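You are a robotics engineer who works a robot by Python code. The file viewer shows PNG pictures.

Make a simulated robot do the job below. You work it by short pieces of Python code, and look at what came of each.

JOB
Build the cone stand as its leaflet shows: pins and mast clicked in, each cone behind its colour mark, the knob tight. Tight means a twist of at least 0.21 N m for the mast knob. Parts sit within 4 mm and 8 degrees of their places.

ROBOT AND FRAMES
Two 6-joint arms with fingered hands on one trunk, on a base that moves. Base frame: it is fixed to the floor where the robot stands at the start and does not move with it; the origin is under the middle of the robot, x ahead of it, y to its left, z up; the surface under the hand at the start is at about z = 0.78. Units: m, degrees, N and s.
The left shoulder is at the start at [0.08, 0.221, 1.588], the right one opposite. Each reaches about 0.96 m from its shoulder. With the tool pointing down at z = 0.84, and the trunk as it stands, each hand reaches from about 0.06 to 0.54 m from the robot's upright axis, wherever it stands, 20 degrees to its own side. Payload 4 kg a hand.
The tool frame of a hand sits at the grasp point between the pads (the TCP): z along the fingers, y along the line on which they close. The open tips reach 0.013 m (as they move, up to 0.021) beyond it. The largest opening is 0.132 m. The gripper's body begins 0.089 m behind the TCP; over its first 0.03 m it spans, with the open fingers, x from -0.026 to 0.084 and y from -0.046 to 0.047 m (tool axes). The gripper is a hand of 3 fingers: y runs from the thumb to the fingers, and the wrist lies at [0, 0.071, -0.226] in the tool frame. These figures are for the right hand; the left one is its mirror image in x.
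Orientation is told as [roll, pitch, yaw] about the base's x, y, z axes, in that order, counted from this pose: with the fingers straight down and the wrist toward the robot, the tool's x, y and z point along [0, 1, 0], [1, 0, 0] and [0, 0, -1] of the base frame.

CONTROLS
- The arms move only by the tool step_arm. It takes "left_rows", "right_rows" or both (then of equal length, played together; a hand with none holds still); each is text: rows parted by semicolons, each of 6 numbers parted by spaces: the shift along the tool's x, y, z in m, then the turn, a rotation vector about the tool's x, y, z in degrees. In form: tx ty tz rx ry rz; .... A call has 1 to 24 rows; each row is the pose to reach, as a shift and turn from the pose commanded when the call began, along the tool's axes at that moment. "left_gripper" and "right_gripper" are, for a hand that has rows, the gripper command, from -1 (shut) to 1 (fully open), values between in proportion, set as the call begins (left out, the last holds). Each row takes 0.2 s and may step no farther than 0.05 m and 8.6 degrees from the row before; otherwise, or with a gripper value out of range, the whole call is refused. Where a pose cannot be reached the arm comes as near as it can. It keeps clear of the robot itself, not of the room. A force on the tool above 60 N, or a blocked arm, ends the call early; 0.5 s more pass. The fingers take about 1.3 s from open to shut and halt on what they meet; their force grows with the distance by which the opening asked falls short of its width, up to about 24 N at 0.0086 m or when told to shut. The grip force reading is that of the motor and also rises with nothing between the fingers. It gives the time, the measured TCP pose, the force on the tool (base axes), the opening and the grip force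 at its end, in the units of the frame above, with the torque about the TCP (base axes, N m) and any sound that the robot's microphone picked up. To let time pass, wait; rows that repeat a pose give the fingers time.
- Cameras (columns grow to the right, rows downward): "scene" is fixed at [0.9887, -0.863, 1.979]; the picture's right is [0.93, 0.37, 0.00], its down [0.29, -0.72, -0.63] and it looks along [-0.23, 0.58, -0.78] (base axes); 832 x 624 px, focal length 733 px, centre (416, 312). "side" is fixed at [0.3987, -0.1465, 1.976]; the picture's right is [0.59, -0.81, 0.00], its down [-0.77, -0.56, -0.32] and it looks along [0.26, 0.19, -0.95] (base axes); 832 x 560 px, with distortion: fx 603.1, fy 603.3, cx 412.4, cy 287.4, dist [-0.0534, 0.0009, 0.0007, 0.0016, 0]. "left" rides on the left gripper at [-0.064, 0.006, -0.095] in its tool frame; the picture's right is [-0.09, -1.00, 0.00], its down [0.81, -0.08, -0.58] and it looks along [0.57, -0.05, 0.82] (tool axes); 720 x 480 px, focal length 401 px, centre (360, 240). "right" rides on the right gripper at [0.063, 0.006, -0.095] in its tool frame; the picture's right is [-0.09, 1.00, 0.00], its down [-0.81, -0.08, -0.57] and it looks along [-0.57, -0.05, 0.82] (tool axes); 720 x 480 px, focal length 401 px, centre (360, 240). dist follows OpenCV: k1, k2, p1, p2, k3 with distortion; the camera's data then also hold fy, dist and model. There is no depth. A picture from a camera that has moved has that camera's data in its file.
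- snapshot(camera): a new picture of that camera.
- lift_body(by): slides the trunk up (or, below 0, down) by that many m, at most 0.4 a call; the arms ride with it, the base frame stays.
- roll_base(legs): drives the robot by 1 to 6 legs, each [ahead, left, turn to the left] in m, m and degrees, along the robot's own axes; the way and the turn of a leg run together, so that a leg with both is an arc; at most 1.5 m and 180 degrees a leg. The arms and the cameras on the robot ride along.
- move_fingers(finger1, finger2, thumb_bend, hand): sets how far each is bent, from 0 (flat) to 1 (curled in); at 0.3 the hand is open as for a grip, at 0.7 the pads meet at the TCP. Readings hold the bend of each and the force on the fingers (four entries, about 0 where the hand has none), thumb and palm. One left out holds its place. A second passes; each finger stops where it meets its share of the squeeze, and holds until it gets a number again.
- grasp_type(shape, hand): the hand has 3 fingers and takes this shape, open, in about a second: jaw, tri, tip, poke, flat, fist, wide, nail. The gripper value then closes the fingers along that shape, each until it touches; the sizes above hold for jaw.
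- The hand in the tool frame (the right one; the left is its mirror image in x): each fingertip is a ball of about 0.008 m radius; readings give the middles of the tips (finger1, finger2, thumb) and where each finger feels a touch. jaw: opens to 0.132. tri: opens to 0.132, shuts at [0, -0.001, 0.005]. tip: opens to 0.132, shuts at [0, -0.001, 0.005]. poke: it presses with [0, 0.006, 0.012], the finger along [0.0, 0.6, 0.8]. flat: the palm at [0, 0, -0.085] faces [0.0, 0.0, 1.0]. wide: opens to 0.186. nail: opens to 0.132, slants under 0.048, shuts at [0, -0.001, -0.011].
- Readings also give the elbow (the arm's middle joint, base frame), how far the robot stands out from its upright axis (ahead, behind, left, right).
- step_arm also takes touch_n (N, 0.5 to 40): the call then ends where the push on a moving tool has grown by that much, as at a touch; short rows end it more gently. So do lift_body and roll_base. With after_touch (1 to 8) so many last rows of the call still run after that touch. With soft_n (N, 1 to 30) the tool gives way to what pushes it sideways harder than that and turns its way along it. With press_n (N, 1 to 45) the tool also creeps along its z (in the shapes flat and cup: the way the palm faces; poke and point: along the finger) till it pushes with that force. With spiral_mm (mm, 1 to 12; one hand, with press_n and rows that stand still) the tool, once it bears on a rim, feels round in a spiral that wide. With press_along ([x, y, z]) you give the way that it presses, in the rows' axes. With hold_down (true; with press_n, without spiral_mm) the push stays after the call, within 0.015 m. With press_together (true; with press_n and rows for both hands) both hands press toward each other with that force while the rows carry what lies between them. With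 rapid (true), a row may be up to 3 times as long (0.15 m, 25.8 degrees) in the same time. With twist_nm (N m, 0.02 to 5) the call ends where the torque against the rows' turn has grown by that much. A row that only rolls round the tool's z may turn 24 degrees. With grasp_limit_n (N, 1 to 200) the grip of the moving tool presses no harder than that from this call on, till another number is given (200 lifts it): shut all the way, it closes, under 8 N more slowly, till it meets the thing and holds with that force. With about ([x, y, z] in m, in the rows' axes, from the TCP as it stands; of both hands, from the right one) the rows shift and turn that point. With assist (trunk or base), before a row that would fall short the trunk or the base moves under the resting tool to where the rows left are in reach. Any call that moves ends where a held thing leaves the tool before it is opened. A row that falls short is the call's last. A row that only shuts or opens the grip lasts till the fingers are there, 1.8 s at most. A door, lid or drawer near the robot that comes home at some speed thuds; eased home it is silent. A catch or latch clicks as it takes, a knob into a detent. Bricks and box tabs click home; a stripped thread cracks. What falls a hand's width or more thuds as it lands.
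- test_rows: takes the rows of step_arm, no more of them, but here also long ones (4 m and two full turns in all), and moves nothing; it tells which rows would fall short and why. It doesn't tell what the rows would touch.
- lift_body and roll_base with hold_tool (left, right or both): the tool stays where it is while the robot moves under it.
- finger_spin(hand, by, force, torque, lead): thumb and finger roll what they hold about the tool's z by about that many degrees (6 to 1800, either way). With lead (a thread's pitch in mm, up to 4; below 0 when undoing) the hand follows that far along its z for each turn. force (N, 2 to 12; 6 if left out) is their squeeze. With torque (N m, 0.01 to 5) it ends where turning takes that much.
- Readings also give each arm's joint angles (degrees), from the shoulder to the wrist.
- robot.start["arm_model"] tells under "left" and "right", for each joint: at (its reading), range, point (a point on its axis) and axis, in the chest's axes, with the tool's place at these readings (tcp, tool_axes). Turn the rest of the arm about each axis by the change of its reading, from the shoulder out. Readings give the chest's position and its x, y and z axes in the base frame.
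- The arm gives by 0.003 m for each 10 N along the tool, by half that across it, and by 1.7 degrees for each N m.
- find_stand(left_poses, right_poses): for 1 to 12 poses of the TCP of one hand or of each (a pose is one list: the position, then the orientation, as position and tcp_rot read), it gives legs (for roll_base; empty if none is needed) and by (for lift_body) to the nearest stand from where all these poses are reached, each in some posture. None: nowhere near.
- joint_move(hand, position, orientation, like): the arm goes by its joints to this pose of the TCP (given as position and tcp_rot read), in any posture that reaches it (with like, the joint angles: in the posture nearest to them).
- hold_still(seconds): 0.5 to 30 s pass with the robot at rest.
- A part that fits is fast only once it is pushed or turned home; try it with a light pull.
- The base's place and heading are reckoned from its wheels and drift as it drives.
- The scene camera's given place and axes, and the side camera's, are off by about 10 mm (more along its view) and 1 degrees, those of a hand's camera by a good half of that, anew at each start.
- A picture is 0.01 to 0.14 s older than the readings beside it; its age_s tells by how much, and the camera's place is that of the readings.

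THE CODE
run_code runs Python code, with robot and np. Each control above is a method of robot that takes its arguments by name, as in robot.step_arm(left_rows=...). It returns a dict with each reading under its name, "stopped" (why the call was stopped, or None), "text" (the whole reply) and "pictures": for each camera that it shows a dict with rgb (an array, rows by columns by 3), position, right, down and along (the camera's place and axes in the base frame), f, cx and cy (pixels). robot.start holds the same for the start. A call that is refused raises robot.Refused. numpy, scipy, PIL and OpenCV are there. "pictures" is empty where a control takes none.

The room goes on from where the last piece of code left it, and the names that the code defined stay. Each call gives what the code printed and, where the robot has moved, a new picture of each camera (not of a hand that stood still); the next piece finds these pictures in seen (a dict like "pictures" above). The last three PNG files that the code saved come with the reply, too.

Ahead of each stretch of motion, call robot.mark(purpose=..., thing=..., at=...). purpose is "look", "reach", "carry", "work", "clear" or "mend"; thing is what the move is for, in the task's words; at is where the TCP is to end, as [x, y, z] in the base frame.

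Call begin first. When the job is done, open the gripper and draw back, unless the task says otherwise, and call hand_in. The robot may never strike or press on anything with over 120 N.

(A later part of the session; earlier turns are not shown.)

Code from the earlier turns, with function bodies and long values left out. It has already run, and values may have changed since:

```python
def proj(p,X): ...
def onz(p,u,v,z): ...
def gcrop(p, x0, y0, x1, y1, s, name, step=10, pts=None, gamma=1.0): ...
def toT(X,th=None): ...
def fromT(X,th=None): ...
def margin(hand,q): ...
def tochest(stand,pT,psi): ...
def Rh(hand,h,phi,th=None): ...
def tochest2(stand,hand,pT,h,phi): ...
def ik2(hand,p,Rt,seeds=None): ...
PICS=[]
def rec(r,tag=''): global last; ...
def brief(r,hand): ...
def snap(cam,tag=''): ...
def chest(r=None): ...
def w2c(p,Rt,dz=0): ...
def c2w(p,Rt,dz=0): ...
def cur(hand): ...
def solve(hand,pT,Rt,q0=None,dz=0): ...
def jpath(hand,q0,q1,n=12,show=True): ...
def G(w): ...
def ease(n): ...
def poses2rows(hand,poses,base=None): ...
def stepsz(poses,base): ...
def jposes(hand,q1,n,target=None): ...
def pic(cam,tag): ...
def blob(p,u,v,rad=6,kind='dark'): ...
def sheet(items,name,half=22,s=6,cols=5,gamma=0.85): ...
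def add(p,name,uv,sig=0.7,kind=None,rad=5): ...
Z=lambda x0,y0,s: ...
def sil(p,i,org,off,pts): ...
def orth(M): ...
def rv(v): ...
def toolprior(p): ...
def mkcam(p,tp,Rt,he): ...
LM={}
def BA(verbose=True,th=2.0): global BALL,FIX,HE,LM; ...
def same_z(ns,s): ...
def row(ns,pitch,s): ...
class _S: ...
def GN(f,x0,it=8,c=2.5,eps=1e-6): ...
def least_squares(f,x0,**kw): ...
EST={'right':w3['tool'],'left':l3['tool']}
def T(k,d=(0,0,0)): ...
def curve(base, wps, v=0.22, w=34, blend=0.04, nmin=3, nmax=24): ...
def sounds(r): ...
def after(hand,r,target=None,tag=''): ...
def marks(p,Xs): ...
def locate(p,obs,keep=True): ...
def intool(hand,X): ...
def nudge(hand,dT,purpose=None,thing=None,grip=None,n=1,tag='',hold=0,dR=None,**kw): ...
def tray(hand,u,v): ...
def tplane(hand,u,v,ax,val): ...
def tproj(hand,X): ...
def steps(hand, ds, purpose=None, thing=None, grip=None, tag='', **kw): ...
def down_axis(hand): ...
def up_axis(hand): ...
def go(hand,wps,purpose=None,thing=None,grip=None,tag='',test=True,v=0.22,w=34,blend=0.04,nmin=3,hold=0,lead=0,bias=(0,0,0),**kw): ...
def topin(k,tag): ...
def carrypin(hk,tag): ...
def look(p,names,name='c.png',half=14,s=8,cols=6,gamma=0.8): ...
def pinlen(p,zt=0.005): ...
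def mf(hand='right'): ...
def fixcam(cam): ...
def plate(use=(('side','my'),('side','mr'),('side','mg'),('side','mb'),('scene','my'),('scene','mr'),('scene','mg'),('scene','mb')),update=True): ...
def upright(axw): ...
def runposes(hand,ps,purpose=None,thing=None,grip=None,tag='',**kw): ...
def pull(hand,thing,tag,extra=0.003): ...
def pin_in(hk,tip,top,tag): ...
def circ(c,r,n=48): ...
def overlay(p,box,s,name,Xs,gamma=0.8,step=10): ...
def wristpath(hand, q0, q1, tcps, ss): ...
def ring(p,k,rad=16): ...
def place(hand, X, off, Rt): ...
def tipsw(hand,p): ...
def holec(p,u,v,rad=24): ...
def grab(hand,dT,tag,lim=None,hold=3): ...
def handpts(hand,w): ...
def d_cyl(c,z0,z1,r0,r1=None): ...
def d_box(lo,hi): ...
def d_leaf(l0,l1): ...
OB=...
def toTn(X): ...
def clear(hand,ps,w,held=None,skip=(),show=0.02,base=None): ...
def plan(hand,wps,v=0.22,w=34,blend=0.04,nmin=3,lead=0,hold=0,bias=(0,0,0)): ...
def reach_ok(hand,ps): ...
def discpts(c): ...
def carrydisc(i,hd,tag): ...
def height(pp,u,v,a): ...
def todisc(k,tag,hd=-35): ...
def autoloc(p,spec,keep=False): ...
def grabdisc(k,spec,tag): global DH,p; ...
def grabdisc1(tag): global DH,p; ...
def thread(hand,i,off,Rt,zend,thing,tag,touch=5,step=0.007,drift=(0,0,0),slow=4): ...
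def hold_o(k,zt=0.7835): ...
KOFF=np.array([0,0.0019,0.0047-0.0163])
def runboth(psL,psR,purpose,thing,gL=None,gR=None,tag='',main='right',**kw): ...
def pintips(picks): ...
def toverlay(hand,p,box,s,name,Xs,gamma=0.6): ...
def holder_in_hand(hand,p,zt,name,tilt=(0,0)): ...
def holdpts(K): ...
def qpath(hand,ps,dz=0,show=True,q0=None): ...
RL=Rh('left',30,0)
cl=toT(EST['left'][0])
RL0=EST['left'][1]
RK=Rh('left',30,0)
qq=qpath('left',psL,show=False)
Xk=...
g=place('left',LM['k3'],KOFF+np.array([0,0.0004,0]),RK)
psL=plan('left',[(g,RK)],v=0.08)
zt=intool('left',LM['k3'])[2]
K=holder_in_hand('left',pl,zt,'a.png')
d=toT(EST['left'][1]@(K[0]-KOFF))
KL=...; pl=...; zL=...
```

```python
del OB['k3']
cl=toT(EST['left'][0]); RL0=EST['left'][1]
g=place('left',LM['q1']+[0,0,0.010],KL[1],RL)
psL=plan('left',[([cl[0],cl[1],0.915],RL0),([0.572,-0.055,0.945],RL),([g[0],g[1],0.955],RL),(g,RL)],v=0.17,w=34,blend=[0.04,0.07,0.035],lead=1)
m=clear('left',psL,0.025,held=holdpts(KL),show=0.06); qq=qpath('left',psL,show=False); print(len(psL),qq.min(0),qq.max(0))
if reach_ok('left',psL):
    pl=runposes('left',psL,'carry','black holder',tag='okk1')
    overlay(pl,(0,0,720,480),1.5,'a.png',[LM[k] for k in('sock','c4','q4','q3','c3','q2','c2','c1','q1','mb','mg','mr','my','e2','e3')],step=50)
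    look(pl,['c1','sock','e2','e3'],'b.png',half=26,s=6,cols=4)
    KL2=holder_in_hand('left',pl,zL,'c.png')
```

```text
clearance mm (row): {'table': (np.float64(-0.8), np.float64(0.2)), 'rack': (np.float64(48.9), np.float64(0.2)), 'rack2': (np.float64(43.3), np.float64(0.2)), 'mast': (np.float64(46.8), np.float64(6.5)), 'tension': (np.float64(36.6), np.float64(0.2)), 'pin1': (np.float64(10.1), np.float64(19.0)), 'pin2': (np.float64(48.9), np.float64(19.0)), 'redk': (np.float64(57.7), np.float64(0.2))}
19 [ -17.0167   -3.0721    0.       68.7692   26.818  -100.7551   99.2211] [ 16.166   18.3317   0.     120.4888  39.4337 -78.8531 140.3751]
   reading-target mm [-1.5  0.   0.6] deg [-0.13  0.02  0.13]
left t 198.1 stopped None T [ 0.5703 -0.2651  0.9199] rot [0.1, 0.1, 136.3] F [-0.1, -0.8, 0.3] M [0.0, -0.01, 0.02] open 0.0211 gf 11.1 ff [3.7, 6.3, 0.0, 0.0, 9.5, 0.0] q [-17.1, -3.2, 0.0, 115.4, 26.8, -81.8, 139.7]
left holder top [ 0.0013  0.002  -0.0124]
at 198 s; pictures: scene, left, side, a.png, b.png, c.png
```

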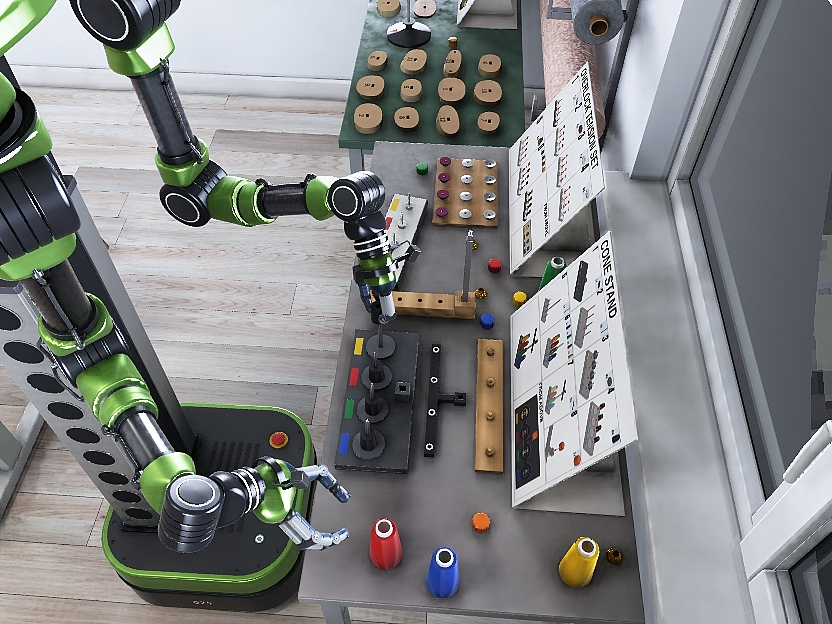

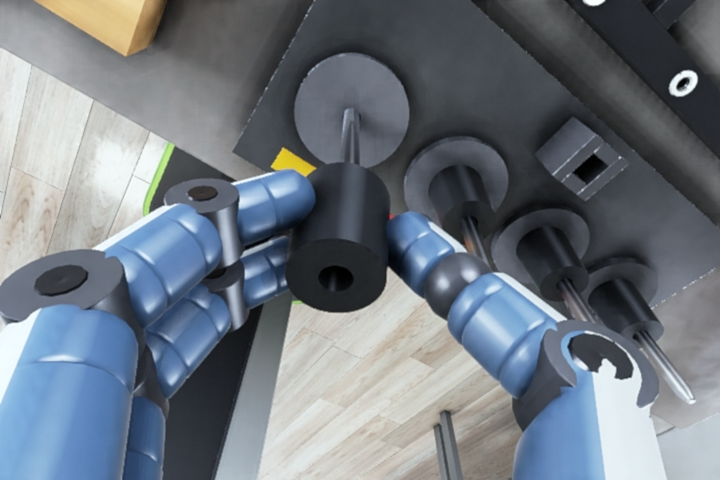

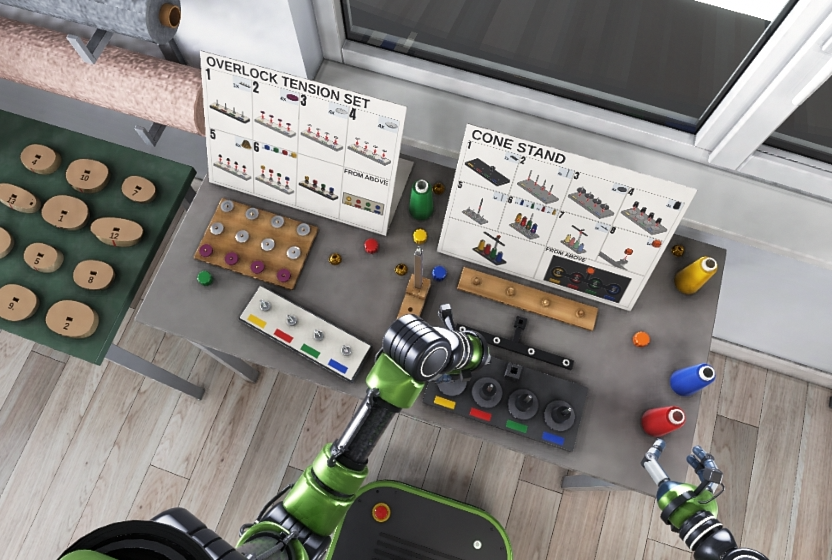

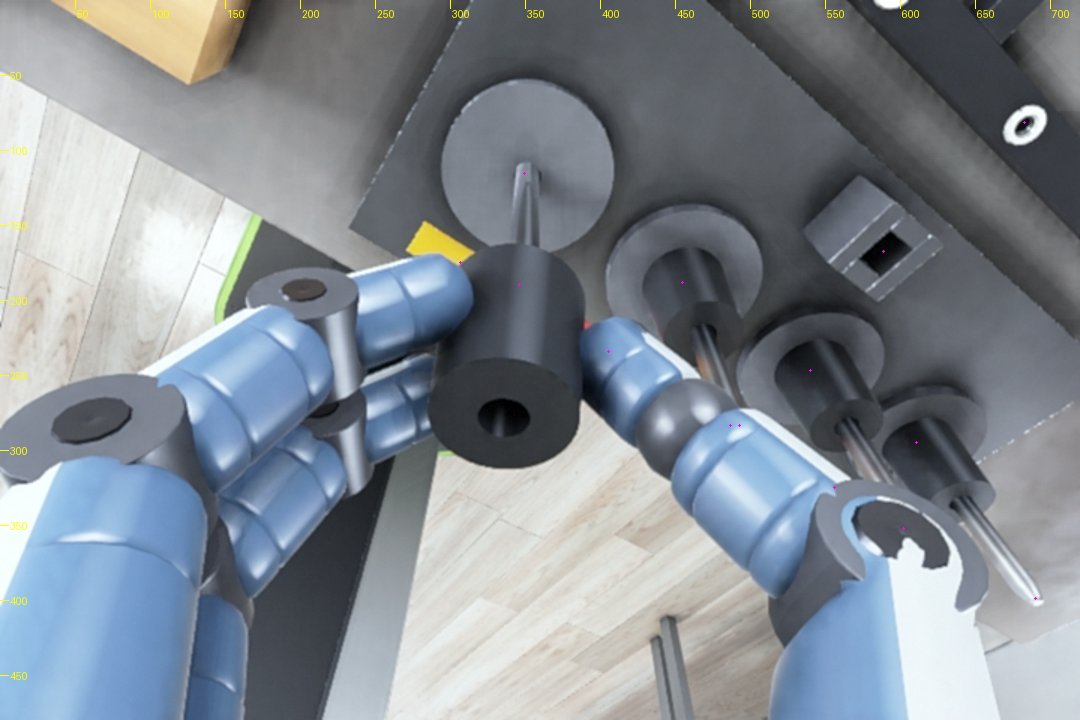

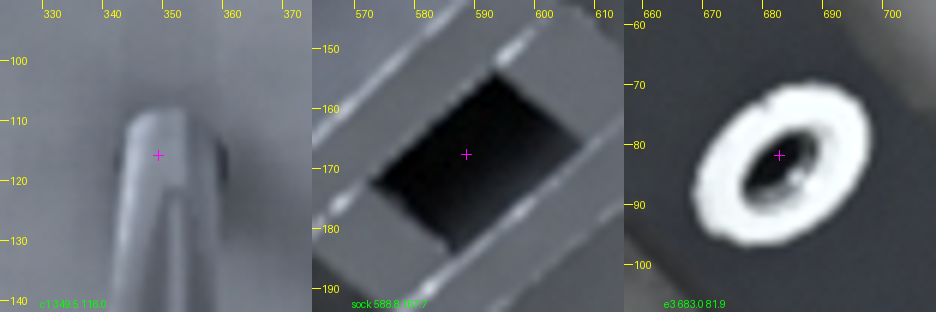

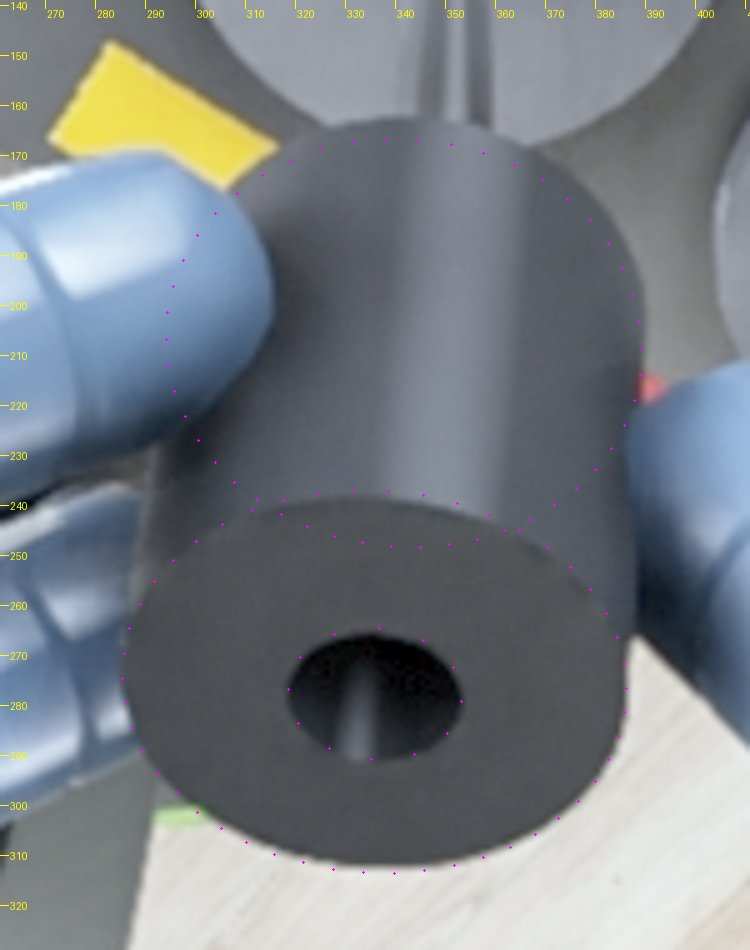

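```python
KL=holder_in_hand('left',pl,zL,'c.png',tilt=(-0.0018,-0.0003))
uvs=blob(pl,*blob(pl,590,169,24),24); ue=blob(pl,683,83,20,'ring'); print(uvs,ue)
locate(pl,[('c1',(351.3,117.0),0.7),('sock',(590.3,169.3),0.8),('e3',ue,1.0)],keep=False)
cal=pl['cal']
for s in np.linspace(0,1,6): print(s,proj(cal,LM['c1']*(1-s)+LM['q1']*s))
print('bottom - tip mm',(toT(EST['left'][0]+EST['left'][1]@KL[1])-T('q1'))*1000)
gcrop(pl,325,100,380,170,10,'a.png',gamma=1.2)
```

```text
left holder top [ 0.0013  0.002  -0.0124]
(590.1294031781715, 168.91193643657044) (683.5538497105867, 83.49076389126739)
located T [ 0.5707 -0.2647  0.9197] shift mm [ 0.5  0.9 -0.2] [ 0.04 -0.02  0.05] {'c1': [-0.1, 0.1], 'sock': [-0.2, -0.4], 'e3': [0.4, -0.2]}
0.0 [351.1605 117.0553]
0.2 [350.7838 127.7392]
0.4 [350.3515 139.9962]
0.6000000000000001 [349.8506 154.2016]
0.8 [349.2632 170.8598]
1.0 [348.5647 190.6662]
bottom - tip mm [-0.7154  1.2763 10.4061]
at 198 s; pictures: c.png, a.png
```

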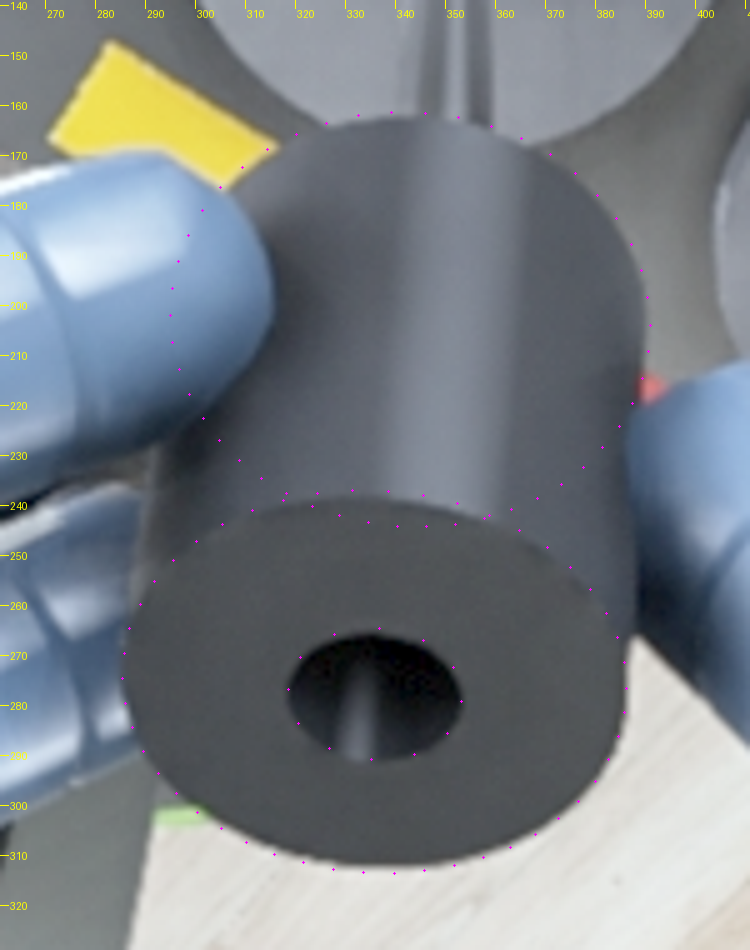

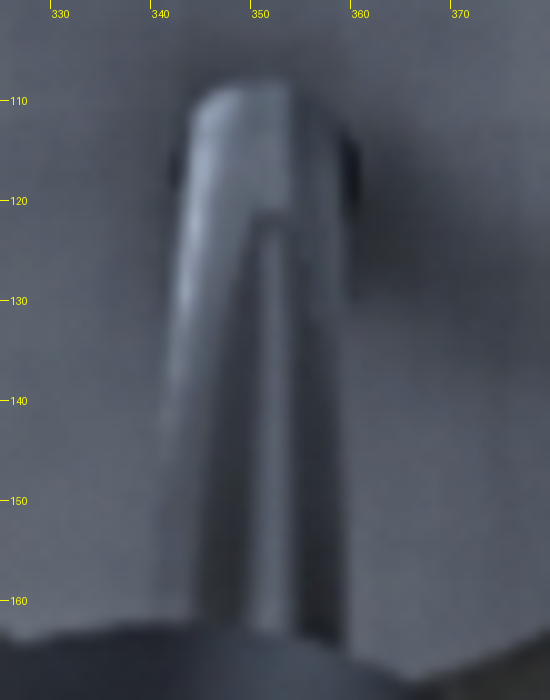

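```python
KL=(KL[0],KL[0]+[-0.0016,-0.0003,0.0335])
ax=RL@(KL[0]-KL[1]); Rt=rv(upright(ax))@RL; print(Rt@(KL[1]-KL[0]))
zend=place('left',LM['c1'],KL[1],Rt)[2]-0.0007; print(zend)
pl=thread('left','1',KL[1],Rt,zend,'black holder','tk1',slow=5)
```

```text
[-0.     -0.     -0.0335]
0.8289161675018477
first shift mm [ 1.8495 -0.8754 -1.    ] 16
clearance mm (row): {'disc1': (np.float64(6.9), np.float64(16.0))}
   reading-target mm [-0.2 -0.9  1. ] deg [-0.07 -0.14 -0.16]
left t 202.8 stopped None T [ 0.5706 -0.2656  0.8298] rot [2.6, -0.4, 136.1] F [0.6, 1.2, 5.0] M [-0.01, 0.01, 0.02] open 0.0204 gf 15.9 ff [5.1, 7.9, 0.1, 0.1, 12.0, 0.0] q [-16.2, -3.8, 0.0, 101.1, 30.2, -71.0, 132.7]
at 203 s; pictures: scene, left, side
```

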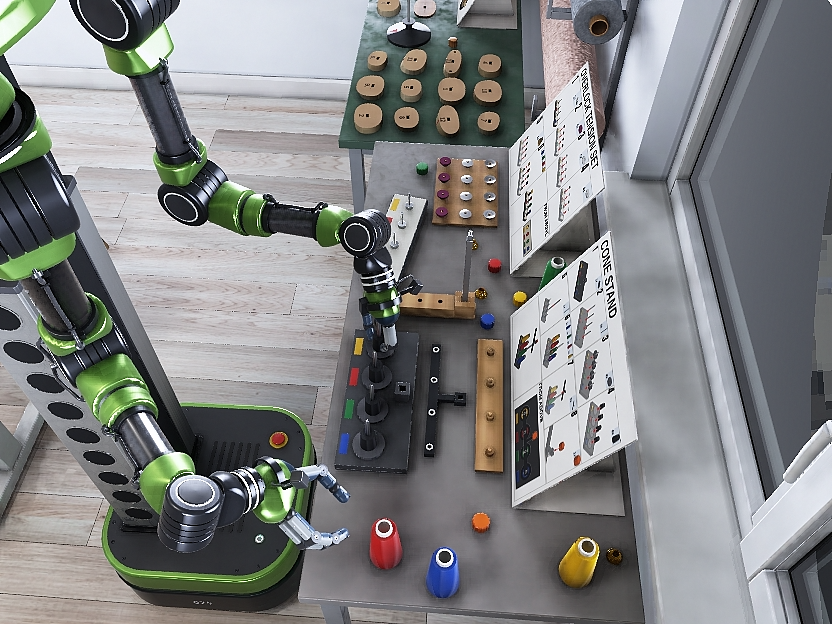

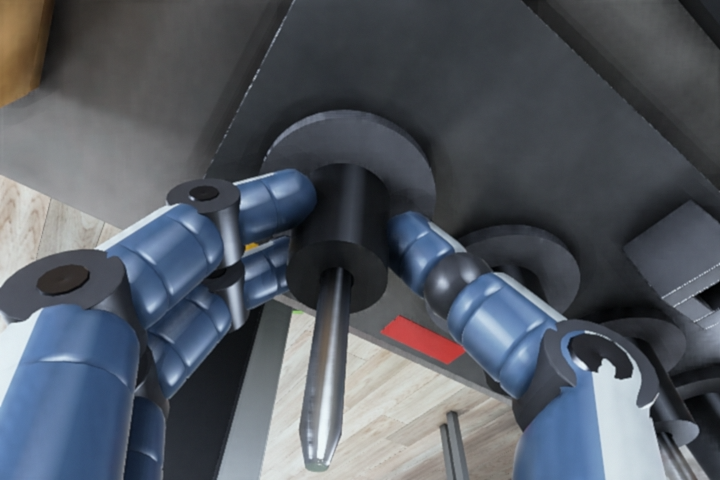

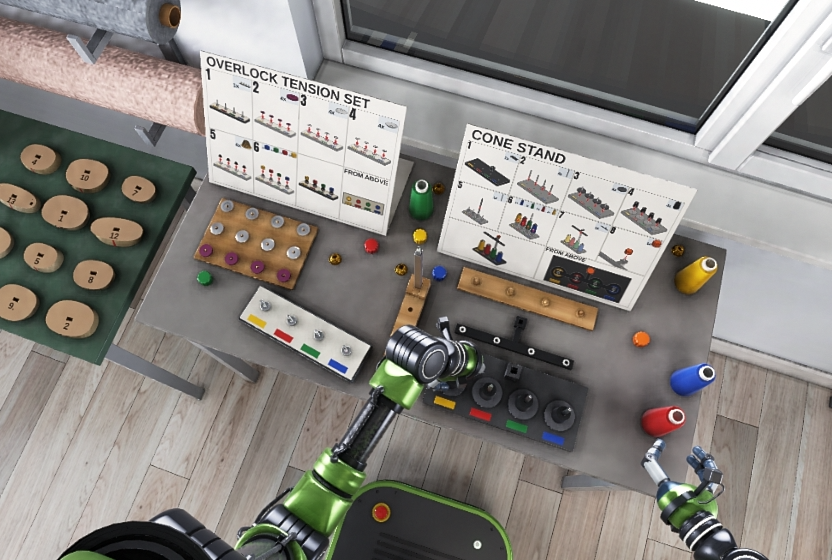

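```python
OB['hold1']=d_cyl(T('h1'),0.8086,0.8421,0.0155,0.013)
for p in PICS:
    if p['cam'] in('left','right') and 'tool' in p:
        tp,Rt_=p['tool']; z=toT(Rt_[:,2]); print(p['cam'],p['tag'],np.round(toT(tp),3),'phi',round(np.degrees(np.arccos(-z[2]))),end=' | ')
print()
for phi in(60,70,75,80,90):
    for h in(0,):
        q=np.array(last['left_joint angles'])
        for nm,X in(('pre',[0.66,-0.142,0.97]),('mast',[0.731,-0.142,0.94]),('up',[0.731,-0.142,1.0]),('over',[0.6216,-0.372,1.0]),('in',[0.6216,-0.372,0.95])):
            q,e=solve('left',X,Rh('left',h,phi),q); print(phi,h,nm,np.round(q[[0,1,3,4,5,6]]),round(e,4))
```

```text
right afterroll [ 0.739 -0.625  0.988] phi 0 | left afterroll [0.556 0.271 0.987] phi 0 | right W1 [ 0.524 -0.359  1.062] phi 45 | left W1 [0.513 0.246 1.1  ] phi 0 | right W2 [ 0.473 -0.16   1.08 ] phi 90 | right W3 [ 0.474 -0.16   0.92 ] phi 90 | left W3 [0.512 0.246 0.942] phi 0 | right g1 [ 0.549 -0.141  0.857] phi 90 | right g1c [ 0.548 -0.142  0.858] phi 90 | right o1 [ 0.565 -0.263  0.888] phi 90 | right i1 [ 0.563 -0.263  0.863] phi 90 | right c1 [ 0.564 -0.263  0.858] phi 91 | right t1 [ 0.565 -0.264  0.859] phi 90 | right t1b [ 0.564 -0.264  0.861] phi 90 | right g2 [ 0.591 -0.141  0.857] phi 90 | right g2c [ 0.591 -0.141  0.858] phi 90 | right o2 [ 0.567 -0.336  0.888] phi 90 | right i2 [ 0.564 -0.334  0.864] phi 90 | right i2c [ 0.564 -0.334  0.859] phi 91 | right i2t [ 0.564 -0.335  0.865] phi 90 | right i2c2 [ 0.564 -0.333  0.86 ] phi 90 | right t2b [ 0.564 -0.334  0.86 ] phi 90 | right t2c [ 0.564 -0.334  0.86 ] phi 90 | right g3 [ 0.633 -0.14   0.858] phi 90 | right g3c [ 0.634 -0.142  0.857] phi 90 | right g3d [ 0.635 -0.142  0.858] phi 90 | right o3 [ 0.564 -0.406  0.889] phi 90 | right i3 [ 0.568 -0.409  0.873] phi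 92 | right i3b [ 0.565 -0.408  0.864] phi 92 | right i3c [ 0.566 -0.408  0.858] phi 92 | right i3t [ 0.565 -0.409  0.86 ] phi 91 | right g4 [ 0.676 -0.14   0.859] phi 90 | right g4c [ 0.676 -0.141  0.86 ] phi 90 | right o4 [ 0.563 -0.48   0.886] phi 90 | right i4 [ 0.565 -0.48   0.864] phi 91 | right i4c [ 0.564 -0.48   0.86 ] phi 92 | right i4t [ 0.565 -0.48   0.861] phi 91 | right i4t2 [ 0.565 -0.48   0.861] phi 91 | right pd4 [ 0.785 -0.473  0.87 ] phi 0 | right gd4 [ 0.788 -0.474  0.805] phi 0 | right gd4c [ 0.787 -0.472  0.804] phi 0 | right od1 [ 0.569 -0.264  0.902] phi 0 | right rp0 [ 0.577 -0.253  0.899] phi 0 | right rp1 [ 0.578 -0.252  0.891] phi 0 | right od1b [ 0.57  -0.262  0.897] phi 0 | right td1 [ 0.571 -0.264  0.816] phi 0 | right gd3 [ 0.787 -0.397  0.806] phi 0 | right gd3c [ 0.787 -0.398  0.805] phi 0 | right od2 [ 0.57  -0.334  0.899] phi 0 | right td2 [ 0.57  -0.335  0.818] phi 0 | right gd2 [ 0.787 -0.324  0.806] phi 0 | right gd2c [ 0.787 -0.325  0.805] phi 0 | right od3 [ 0.57  -0.404  0.901] phi 0 | right td3 [ 0.571 -0.408  0.816] phi 0 | right gd1 [ 0.786 -0.252  0.805] phi 0 | right gd1c [ 0.787 -0.25   0.805] phi 0 | right od4 [ 0.572 -0.478  0.901] phi 0 | right td4 [ 0.571 -0.478  0.817] phi 0 | left gk [0.542 0.235 0.805] phi 0 | right gk [ 0.782 -0.662  0.805] phi 0 | left gkc [0.543 0.235 0.803] phi 0 | right gkc [ 0.782 -0.662  0.805] phi 0 | right ok4 [ 0.574 -0.479  0.916] phi 0 | right tk4 [ 0.572 -0.478  0.831] phi 0 | left ok3 [ 0.569 -0.41   0.921] phi 0 | right ok3 [ 0.551 -0.666  0.925] phi 50 | left tk3 [ 0.571 -0.409  0.83 ] phi 0 | left ok1 [0.538 0.349 0.886] phi 0 | left gk1 [0.537 0.348 0.806] phi 0 | left hk1 [0.536 0.349 0.805] phi 0 | left ok2 [ 0.572 -0.338  0.918] phi 0 | left tk2 [ 0.571 -0.339  0.831] phi 0 | left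 okk3 [ 0.705 -0.03   0.849] phi 0 | left gk3 [ 0.707 -0.032  0.804] phi 0 | left hk3 [ 0.707 -0.031  0.804] phi 0 | left okk1 [ 0.571 -0.265  0.92 ] phi 0 | left tk1 [ 0.571 -0.266  0.829] phi 3 | 
60 0 pre [  7. -17. 117.  57. -60.  48.] 0.0
60 0 mast [  5.  -6. 102.  58. -57.  45.] 0.0
60 0 up [  5.  -5. 112.  53. -63.  54.] 0.0
60 0 over [-41. -12. 118.   6. -39. 104.] 0.0
60 0 in [-41. -12. 110.   7. -30. 103.] 0.0
70 0 pre [  7. -20. 113.  68. -53.  30.] 0.0
70 0 mast [  5.  -8.  99.  70. -50.  27.] 0.0
70 0 up [  5.  -9. 109.  63. -54.  38.] 0.0
70 0 over [-43. -14. 114.  -1. -25. 105.] 0.0
70 0 in [-43. -14. 105.  -2. -17. 105.] 0.0
75 0 pre [  7. -20. 110.  75. -50.  20.] 0.0
75 0 mast [  5.  -9.  96.  77. -48.  16.] 0.0
75 0 up [  5. -10. 107.  69. -51.  29.] 0.0
75 0 over [-44. -15. 111.  -7. -18. 107.] 0.0
75 0 in [-44. -14. 103. -12. -10. 113.] 0.0
80 0 pre [  7. -20. 107.  83. -49.   9.] 0.0
80 0 mast [  6.  -9.  93.  85. -47.   5.] 0.0
80 0 up [  6. -10. 104.  76. -48.  19.] 0.0
80 0 over [-45. -15. 108. -17. -11. 114.] 0.0
80 0 in [-45. -14.  99. -52.  -4. 149.] 0.0
90 0 pre [  8. -20. 100.  98. -49. -13.] 0.0
90 0 mast [  6.  -8.  85. 102. -48. -17.] 0.0
90 0 up [  6. -10.  97.  93. -47.  -4.] 0.0
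90 0 over [-45. -15. 102.  52.   5.  38.] 0.0
90 0 in [-45. -13.  92.  20.  12.  70.] 0.0
at 203 s; pictures: none, as the robot has not moved
```

```python
cl=toT(EST['left'][0]); RL0=EST['left'][1]; RM=Rh('left',0,72)
gm=np.array([0.731,-0.142,0.917]); ap=toT(RM[:,2]); pre=gm-0.055*ap; print(pre)
psL=plan('left',[([cl[0],cl[1],0.935],RL0),(pre-0.065*ap+[0,-0.015,0],Rh('left',5,58)),(pre,RM)],v=0.15,w=36,blend=[0.03,0.04],lead=1)
m=clear('left',psL,0.046,show=0.06); qq=qpath('left',psL,show=True)
```

```text
[ 0.6787 -0.142   0.934 ]
clearance mm (row): {'table': (np.float64(32.6), np.float64(0.2)), 'plate': (np.float64(13.8), np.float64(0.2)), 'sock': (np.float64(50.6), np.float64(0.2)), 'rack': (np.float64(58.7), np.float64(0.2)), 'mast': (np.float64(36.0), np.float64(20.0)), 'pin1': (np.float64(17.1), np.float64(0.2)), 'pin2': (np.float64(22.4), np.float64(0.2)), 'disc1': (np.float64(7.7), np.float64(0.2)), 'disc2': (np.float64(16.0), np.float64(0.2)), 'hold2': (np.float64(18.5), np.float64(0.2)), 'hold1': (np.float64(8.8), np.float64(0.2))}
1 [ 0.571 -0.266  0.829] [-16.  -3. 100.  30. -71. 132.] 0.0
2 [ 0.571 -0.266  0.841] [-16.  -3. 102.  30. -72. 133.] 0.0
3 [ 0.571 -0.266  0.857] [-16.  -3. 104.  30. -74. 135.] 0.0
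4 [ 0.571 -0.266  0.875] [-16.  -3. 107.  29. -77. 136.] 0.0
5 [ 0.571 -0.266  0.896] [-16.  -2. 110.  29. -80. 138.] 0.0
6 [ 0.572 -0.264  0.92 ] [-16.  -1. 113.  29. -84. 140.] 0.0
7 [ 0.576 -0.255  0.933] [-15.  -2. 116.  28. -84. 137.] 0.0
8 [ 0.58  -0.246  0.938] [-15.  -5. 119.  27. -82. 132.] 0.0
9 [ 0.584 -0.235  0.94 ] [-15.  -7. 121.  26. -78. 125.] 0.0
10 [ 0.589 -0.224  0.942] [-14. -11. 123.  26. -73. 118.] 0.0
11 [ 0.594 -0.212  0.944] [-13. -14. 124.  27. -68. 110.] 0.0
12 [ 0.598 -0.201  0.946] [-11. -17. 125.  29. -63. 101.] 0.0
13 [ 0.603 -0.19   0.948] [ -9. -19. 125.  32. -58.  91.] 0.0
14 [ 0.608 -0.18   0.949] [ -7. -22. 124.  37. -54.  80.] 0.0
15 [ 0.615 -0.172  0.95 ] [ -5. -23. 122.  43. -51.  68.] 0.0
16 [ 0.621 -0.165  0.95 ] [ -2. -23. 120.  49. -49.  57.] 0.0
17 [ 0.637 -0.154  0.947] [  2. -22. 116.  58. -49.  45.] 0.0
18 [ 0.654 -0.148  0.942] [  4. -20. 111.  65. -49.  34.] 0.0
19 [ 0.668 -0.145  0.938] [  6. -18. 107.  70. -49.  26.] 0.0
20 [ 0.679 -0.142  0.934] [  7. -16. 103.  75. -50.  20.] 0.0
at 203 s; pictures: none, as the robot has not moved
```

```python
def sq(c,w,z,n=6,yaw=0):
    out=[]; Rz=rv([0,0,np.radians(yaw)])
    for t in np.linspace(-1,1,n):
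        for d in((t,1),(t,-1),(1,t),(-1,t)):
            e=Rz@np.array([d[0]*w/2,d[1]*w/2,0]); out.append(fromT([c[0]+e[0],c[1]+e[1],z]))
    return out
if reach_ok('left',psL):
    pl=runposes('left',psL,'reach','mast',grip=G(0.046),tag='pm')
    m0=T('mast')
    Xs=sum([sq(m0,0.012,z,2) for z in np.arange(0.82,1.0,0.02)],[])+[LM[k] for k in('mb_fr','bluek','yelk','redk','green','e1')]
    overlay(pl,(200,0,520,480),2.5,'a.png',Xs,step=20)
```

```text
reading-target mm [-0.2 -0.2  1.1] deg [ 0.17 -0.07 -0.22]
left t 208.7 stopped None T [ 0.6778 -0.1421  0.9357] rot [-72.0, -0.2, 106.1] F [-0.2, -0.2, 0.1] M [0.01, -0.02, 0.02] open 0.0456 gf 0.0 ff [0.0, 0.0, 0.1, 0.1, 0.0, 0.0] q [6.7, -17.1, 0.0, 104.4, 74.3, -49.9, 19.6]
at 209 s; pictures: scene, left, side, a.png
```

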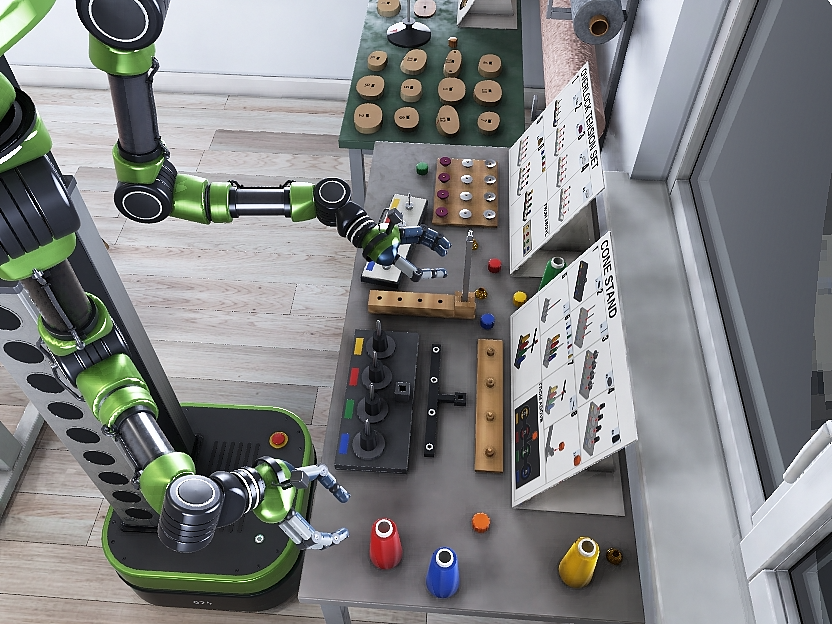

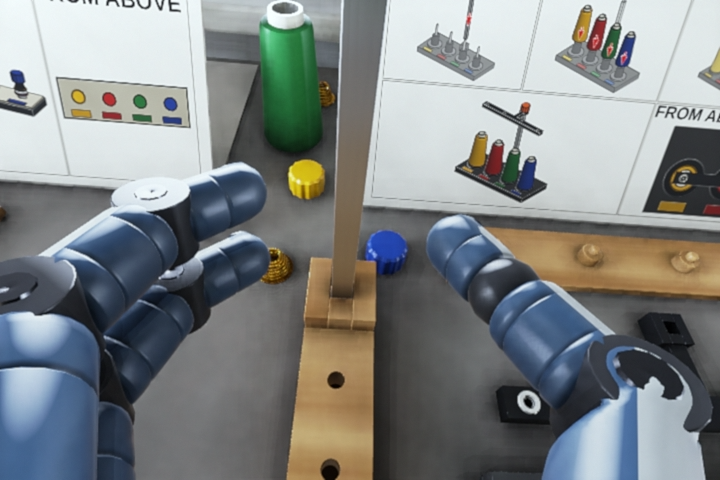

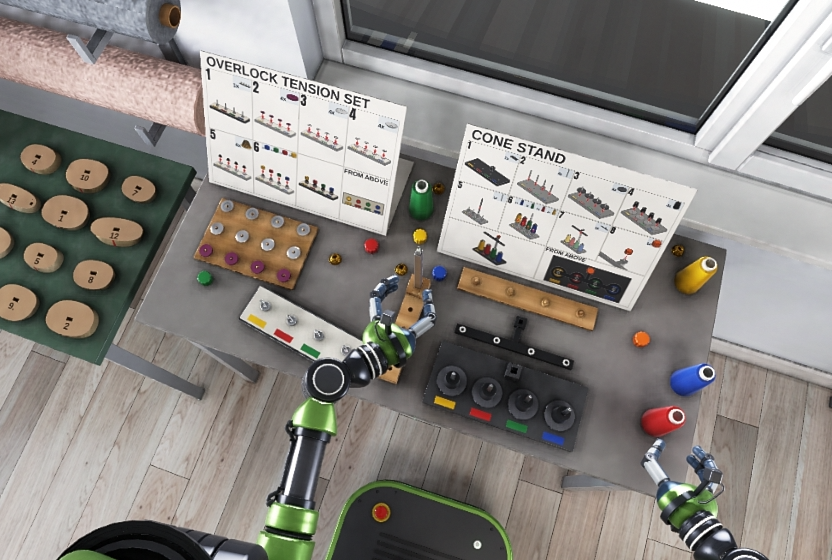

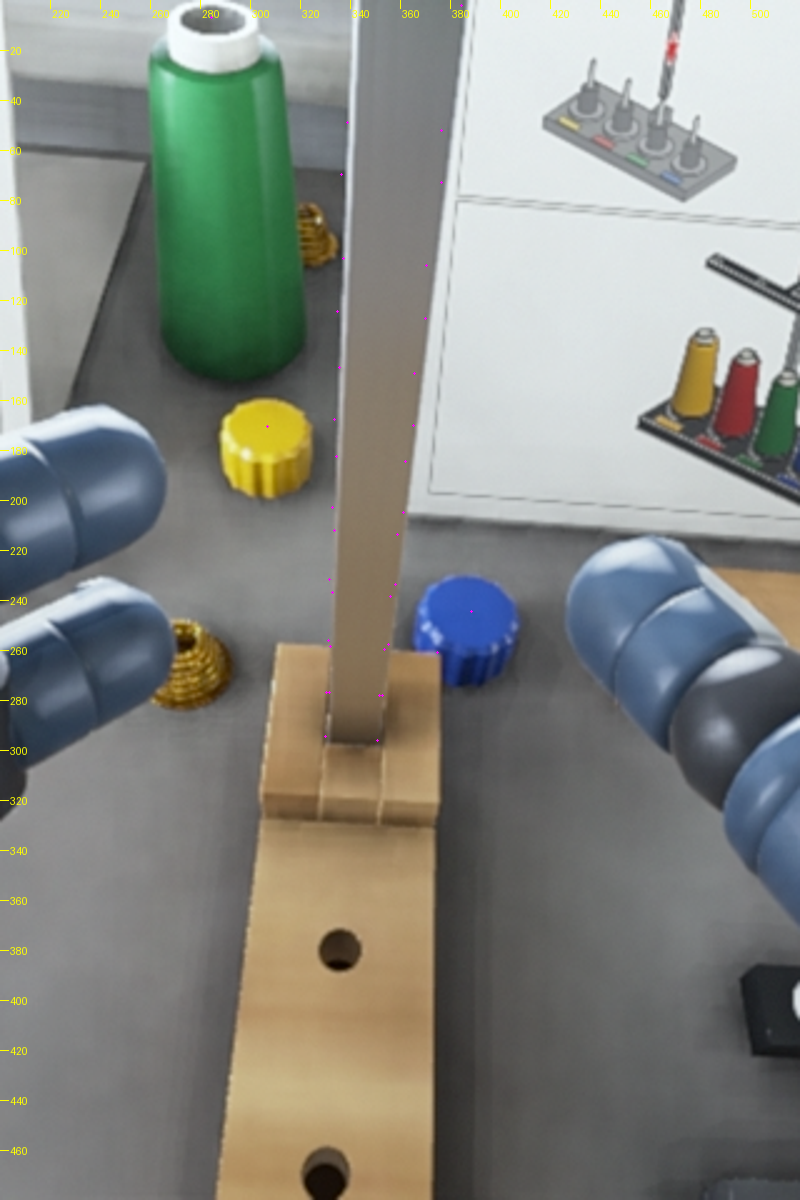

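```python
cal=pl['cal']
Xl=toT(onz(cal,331.6,297.2,0.8203)); Xr=toT(onz(cal,353.2,297.8,0.8203)); print(Xl,Xr)
mc=(Xl+Xr)/2+[0.006,0,0]; print('mast centre',mc)
gm=place('left',fromT([0.5*(mc[0]+0.731),mc[1],0.916]),(0,0.0003,0.0047),RM); print(gm)
psL=plan('left',[(gm,RM)],v=0.08)
clear('left',psL,0.046,show=0.04)
pl=runposes('left',psL,'reach','mast',tag='gm')
m0=np.array([0.5*(mc[0]+0.731),mc[1],0])
Xs=sum([sq(m0,0.012,z,2) for z in np.arange(0.82,1.0,0.02)],[])+[LM[k] for k in('mb_fr','bluek','yelk','redk','green','e1')]
overlay(pl,(200,0,520,480),2.5,'a.png',Xs,step=20)
```

```text
[ 0.7233 -0.1368  0.8203] [ 0.7237 -0.1493  0.8203]
mast centre [ 0.7295 -0.143   0.8203]
[ 0.7258 -0.1433  0.9175]
clearance mm (row): {'mast': (np.float64(14.7), np.float64(5.0))}
   reading-target mm [ 0.3  0.1 -0.8] deg [-0.22 -0.1   0.3 ]
left t 210.3 stopped None T [ 0.7264 -0.1432  0.9158] rot [-72.1, 0.2, 106.6] F [0.1, -1.0, 1.1] M [0.02, -0.01, 0.0] open 0.0456 gf 0.0 ff [0.0, 0.0, 0.1, 0.0, 0.1, 0.0] q [5.2, -9.7, 0.0, 95.1, 76.0, -47.5, 17.9]
at 210 s; pictures: scene, left, side, a.png
```

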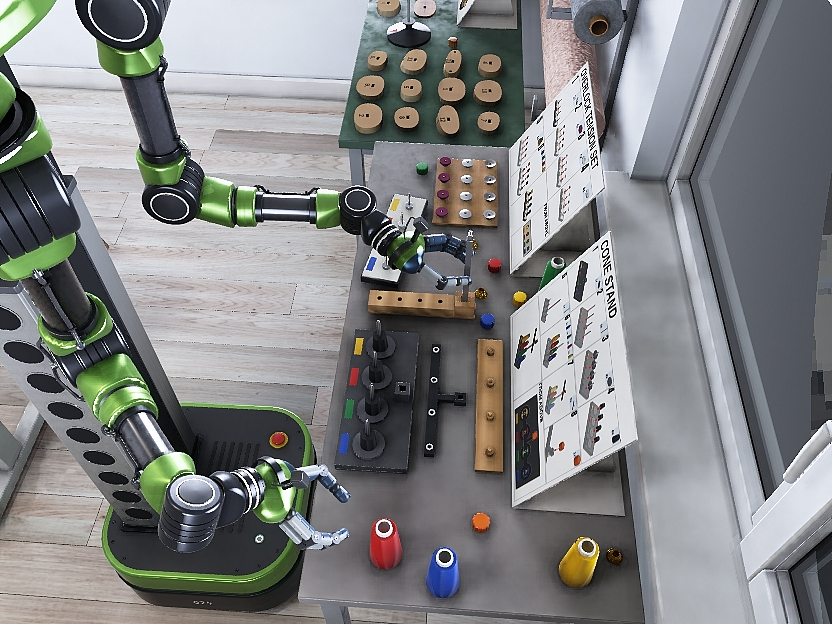

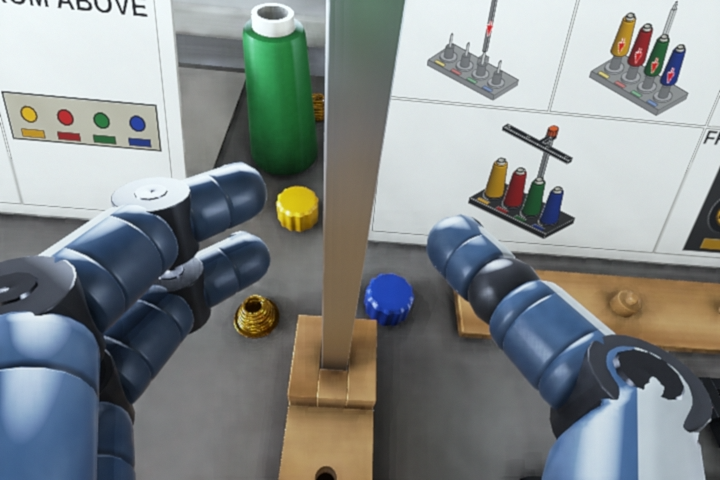

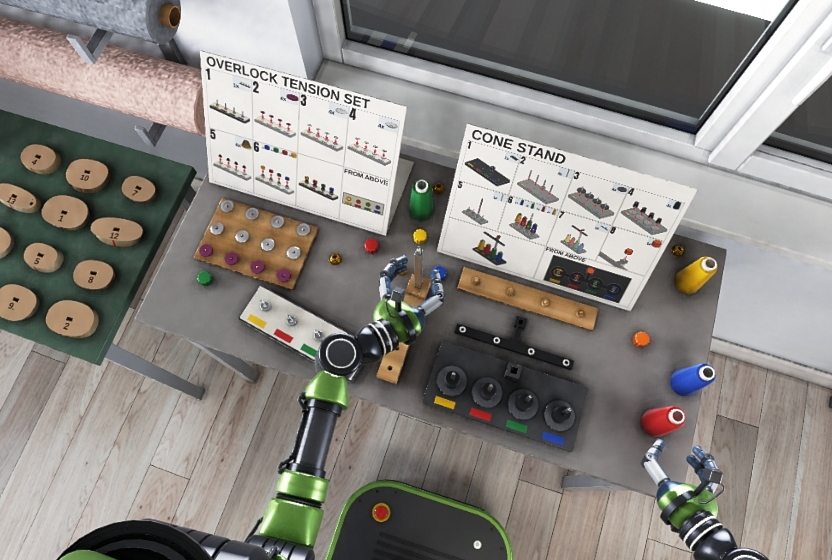

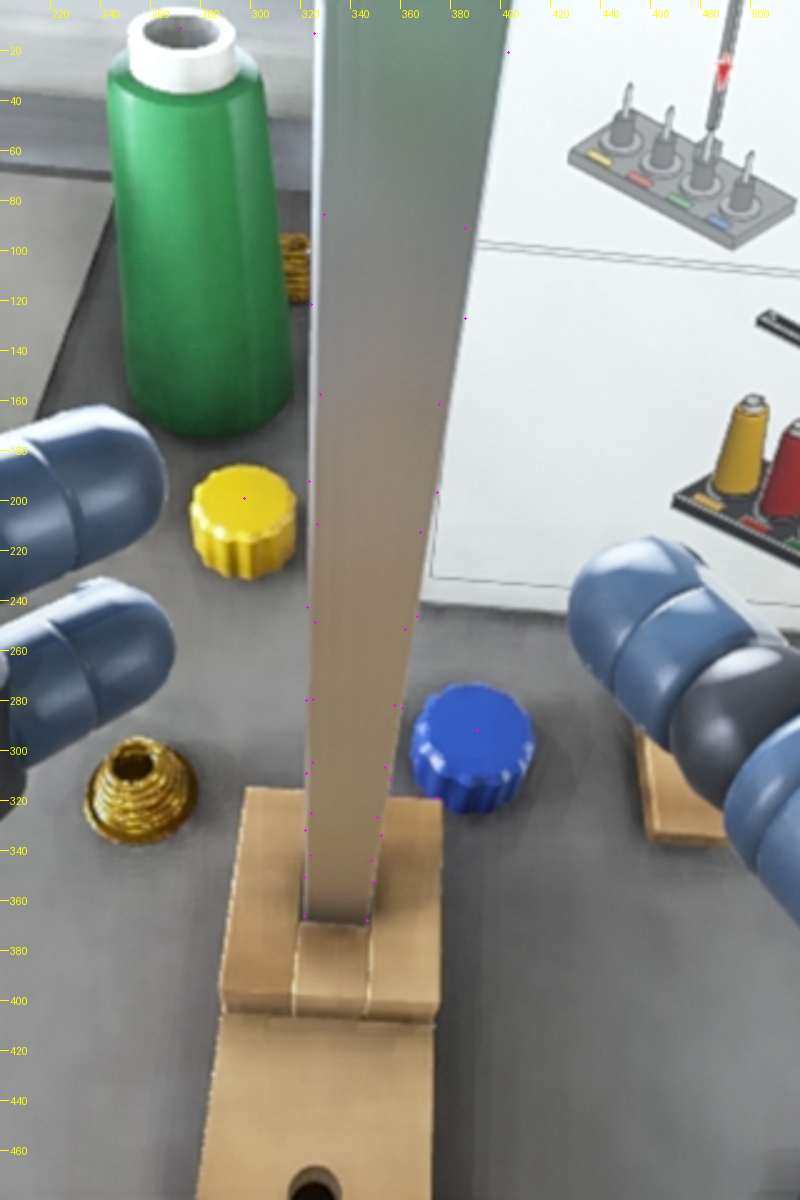

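```python
pm_before=pl
pl=grab('left',[-0.0005,0,0],'hm',lim=200,hold=5)
overlay(pl,(200,0,520,480),2.5,'a.png',Xs,step=20)
```

```text
reading-target mm [-0.4 -0.5 -0.3] deg [ 0.13  0.13 -0.04]
left t 213.0 stopped None T [ 0.7255 -0.1432  0.9169] rot [-72.0, 0.0, 106.6] F [0.4, -0.6, 0.5] M [0.04, 0.01, -0.01] open 0.0084 gf 24.2 ff [12.1, 11.9, 0.0, 0.1, 23.6, 0.1] q [5.1, -9.8, 0.0, 95.3, 75.7, -47.5, 18.1]
[[-0.0122  0.0109  0.0049]
 [ 0.012   0.0105  0.0053]
 [ 0.0002 -0.012   0.0029]] [[-0.0107, 0.0051, 0.0046], [0.0125, 0.0066, 0.0047], [0.0004, -0.0057, 0.0032]]
at 213 s; pictures: scene, left, side, a.png
```

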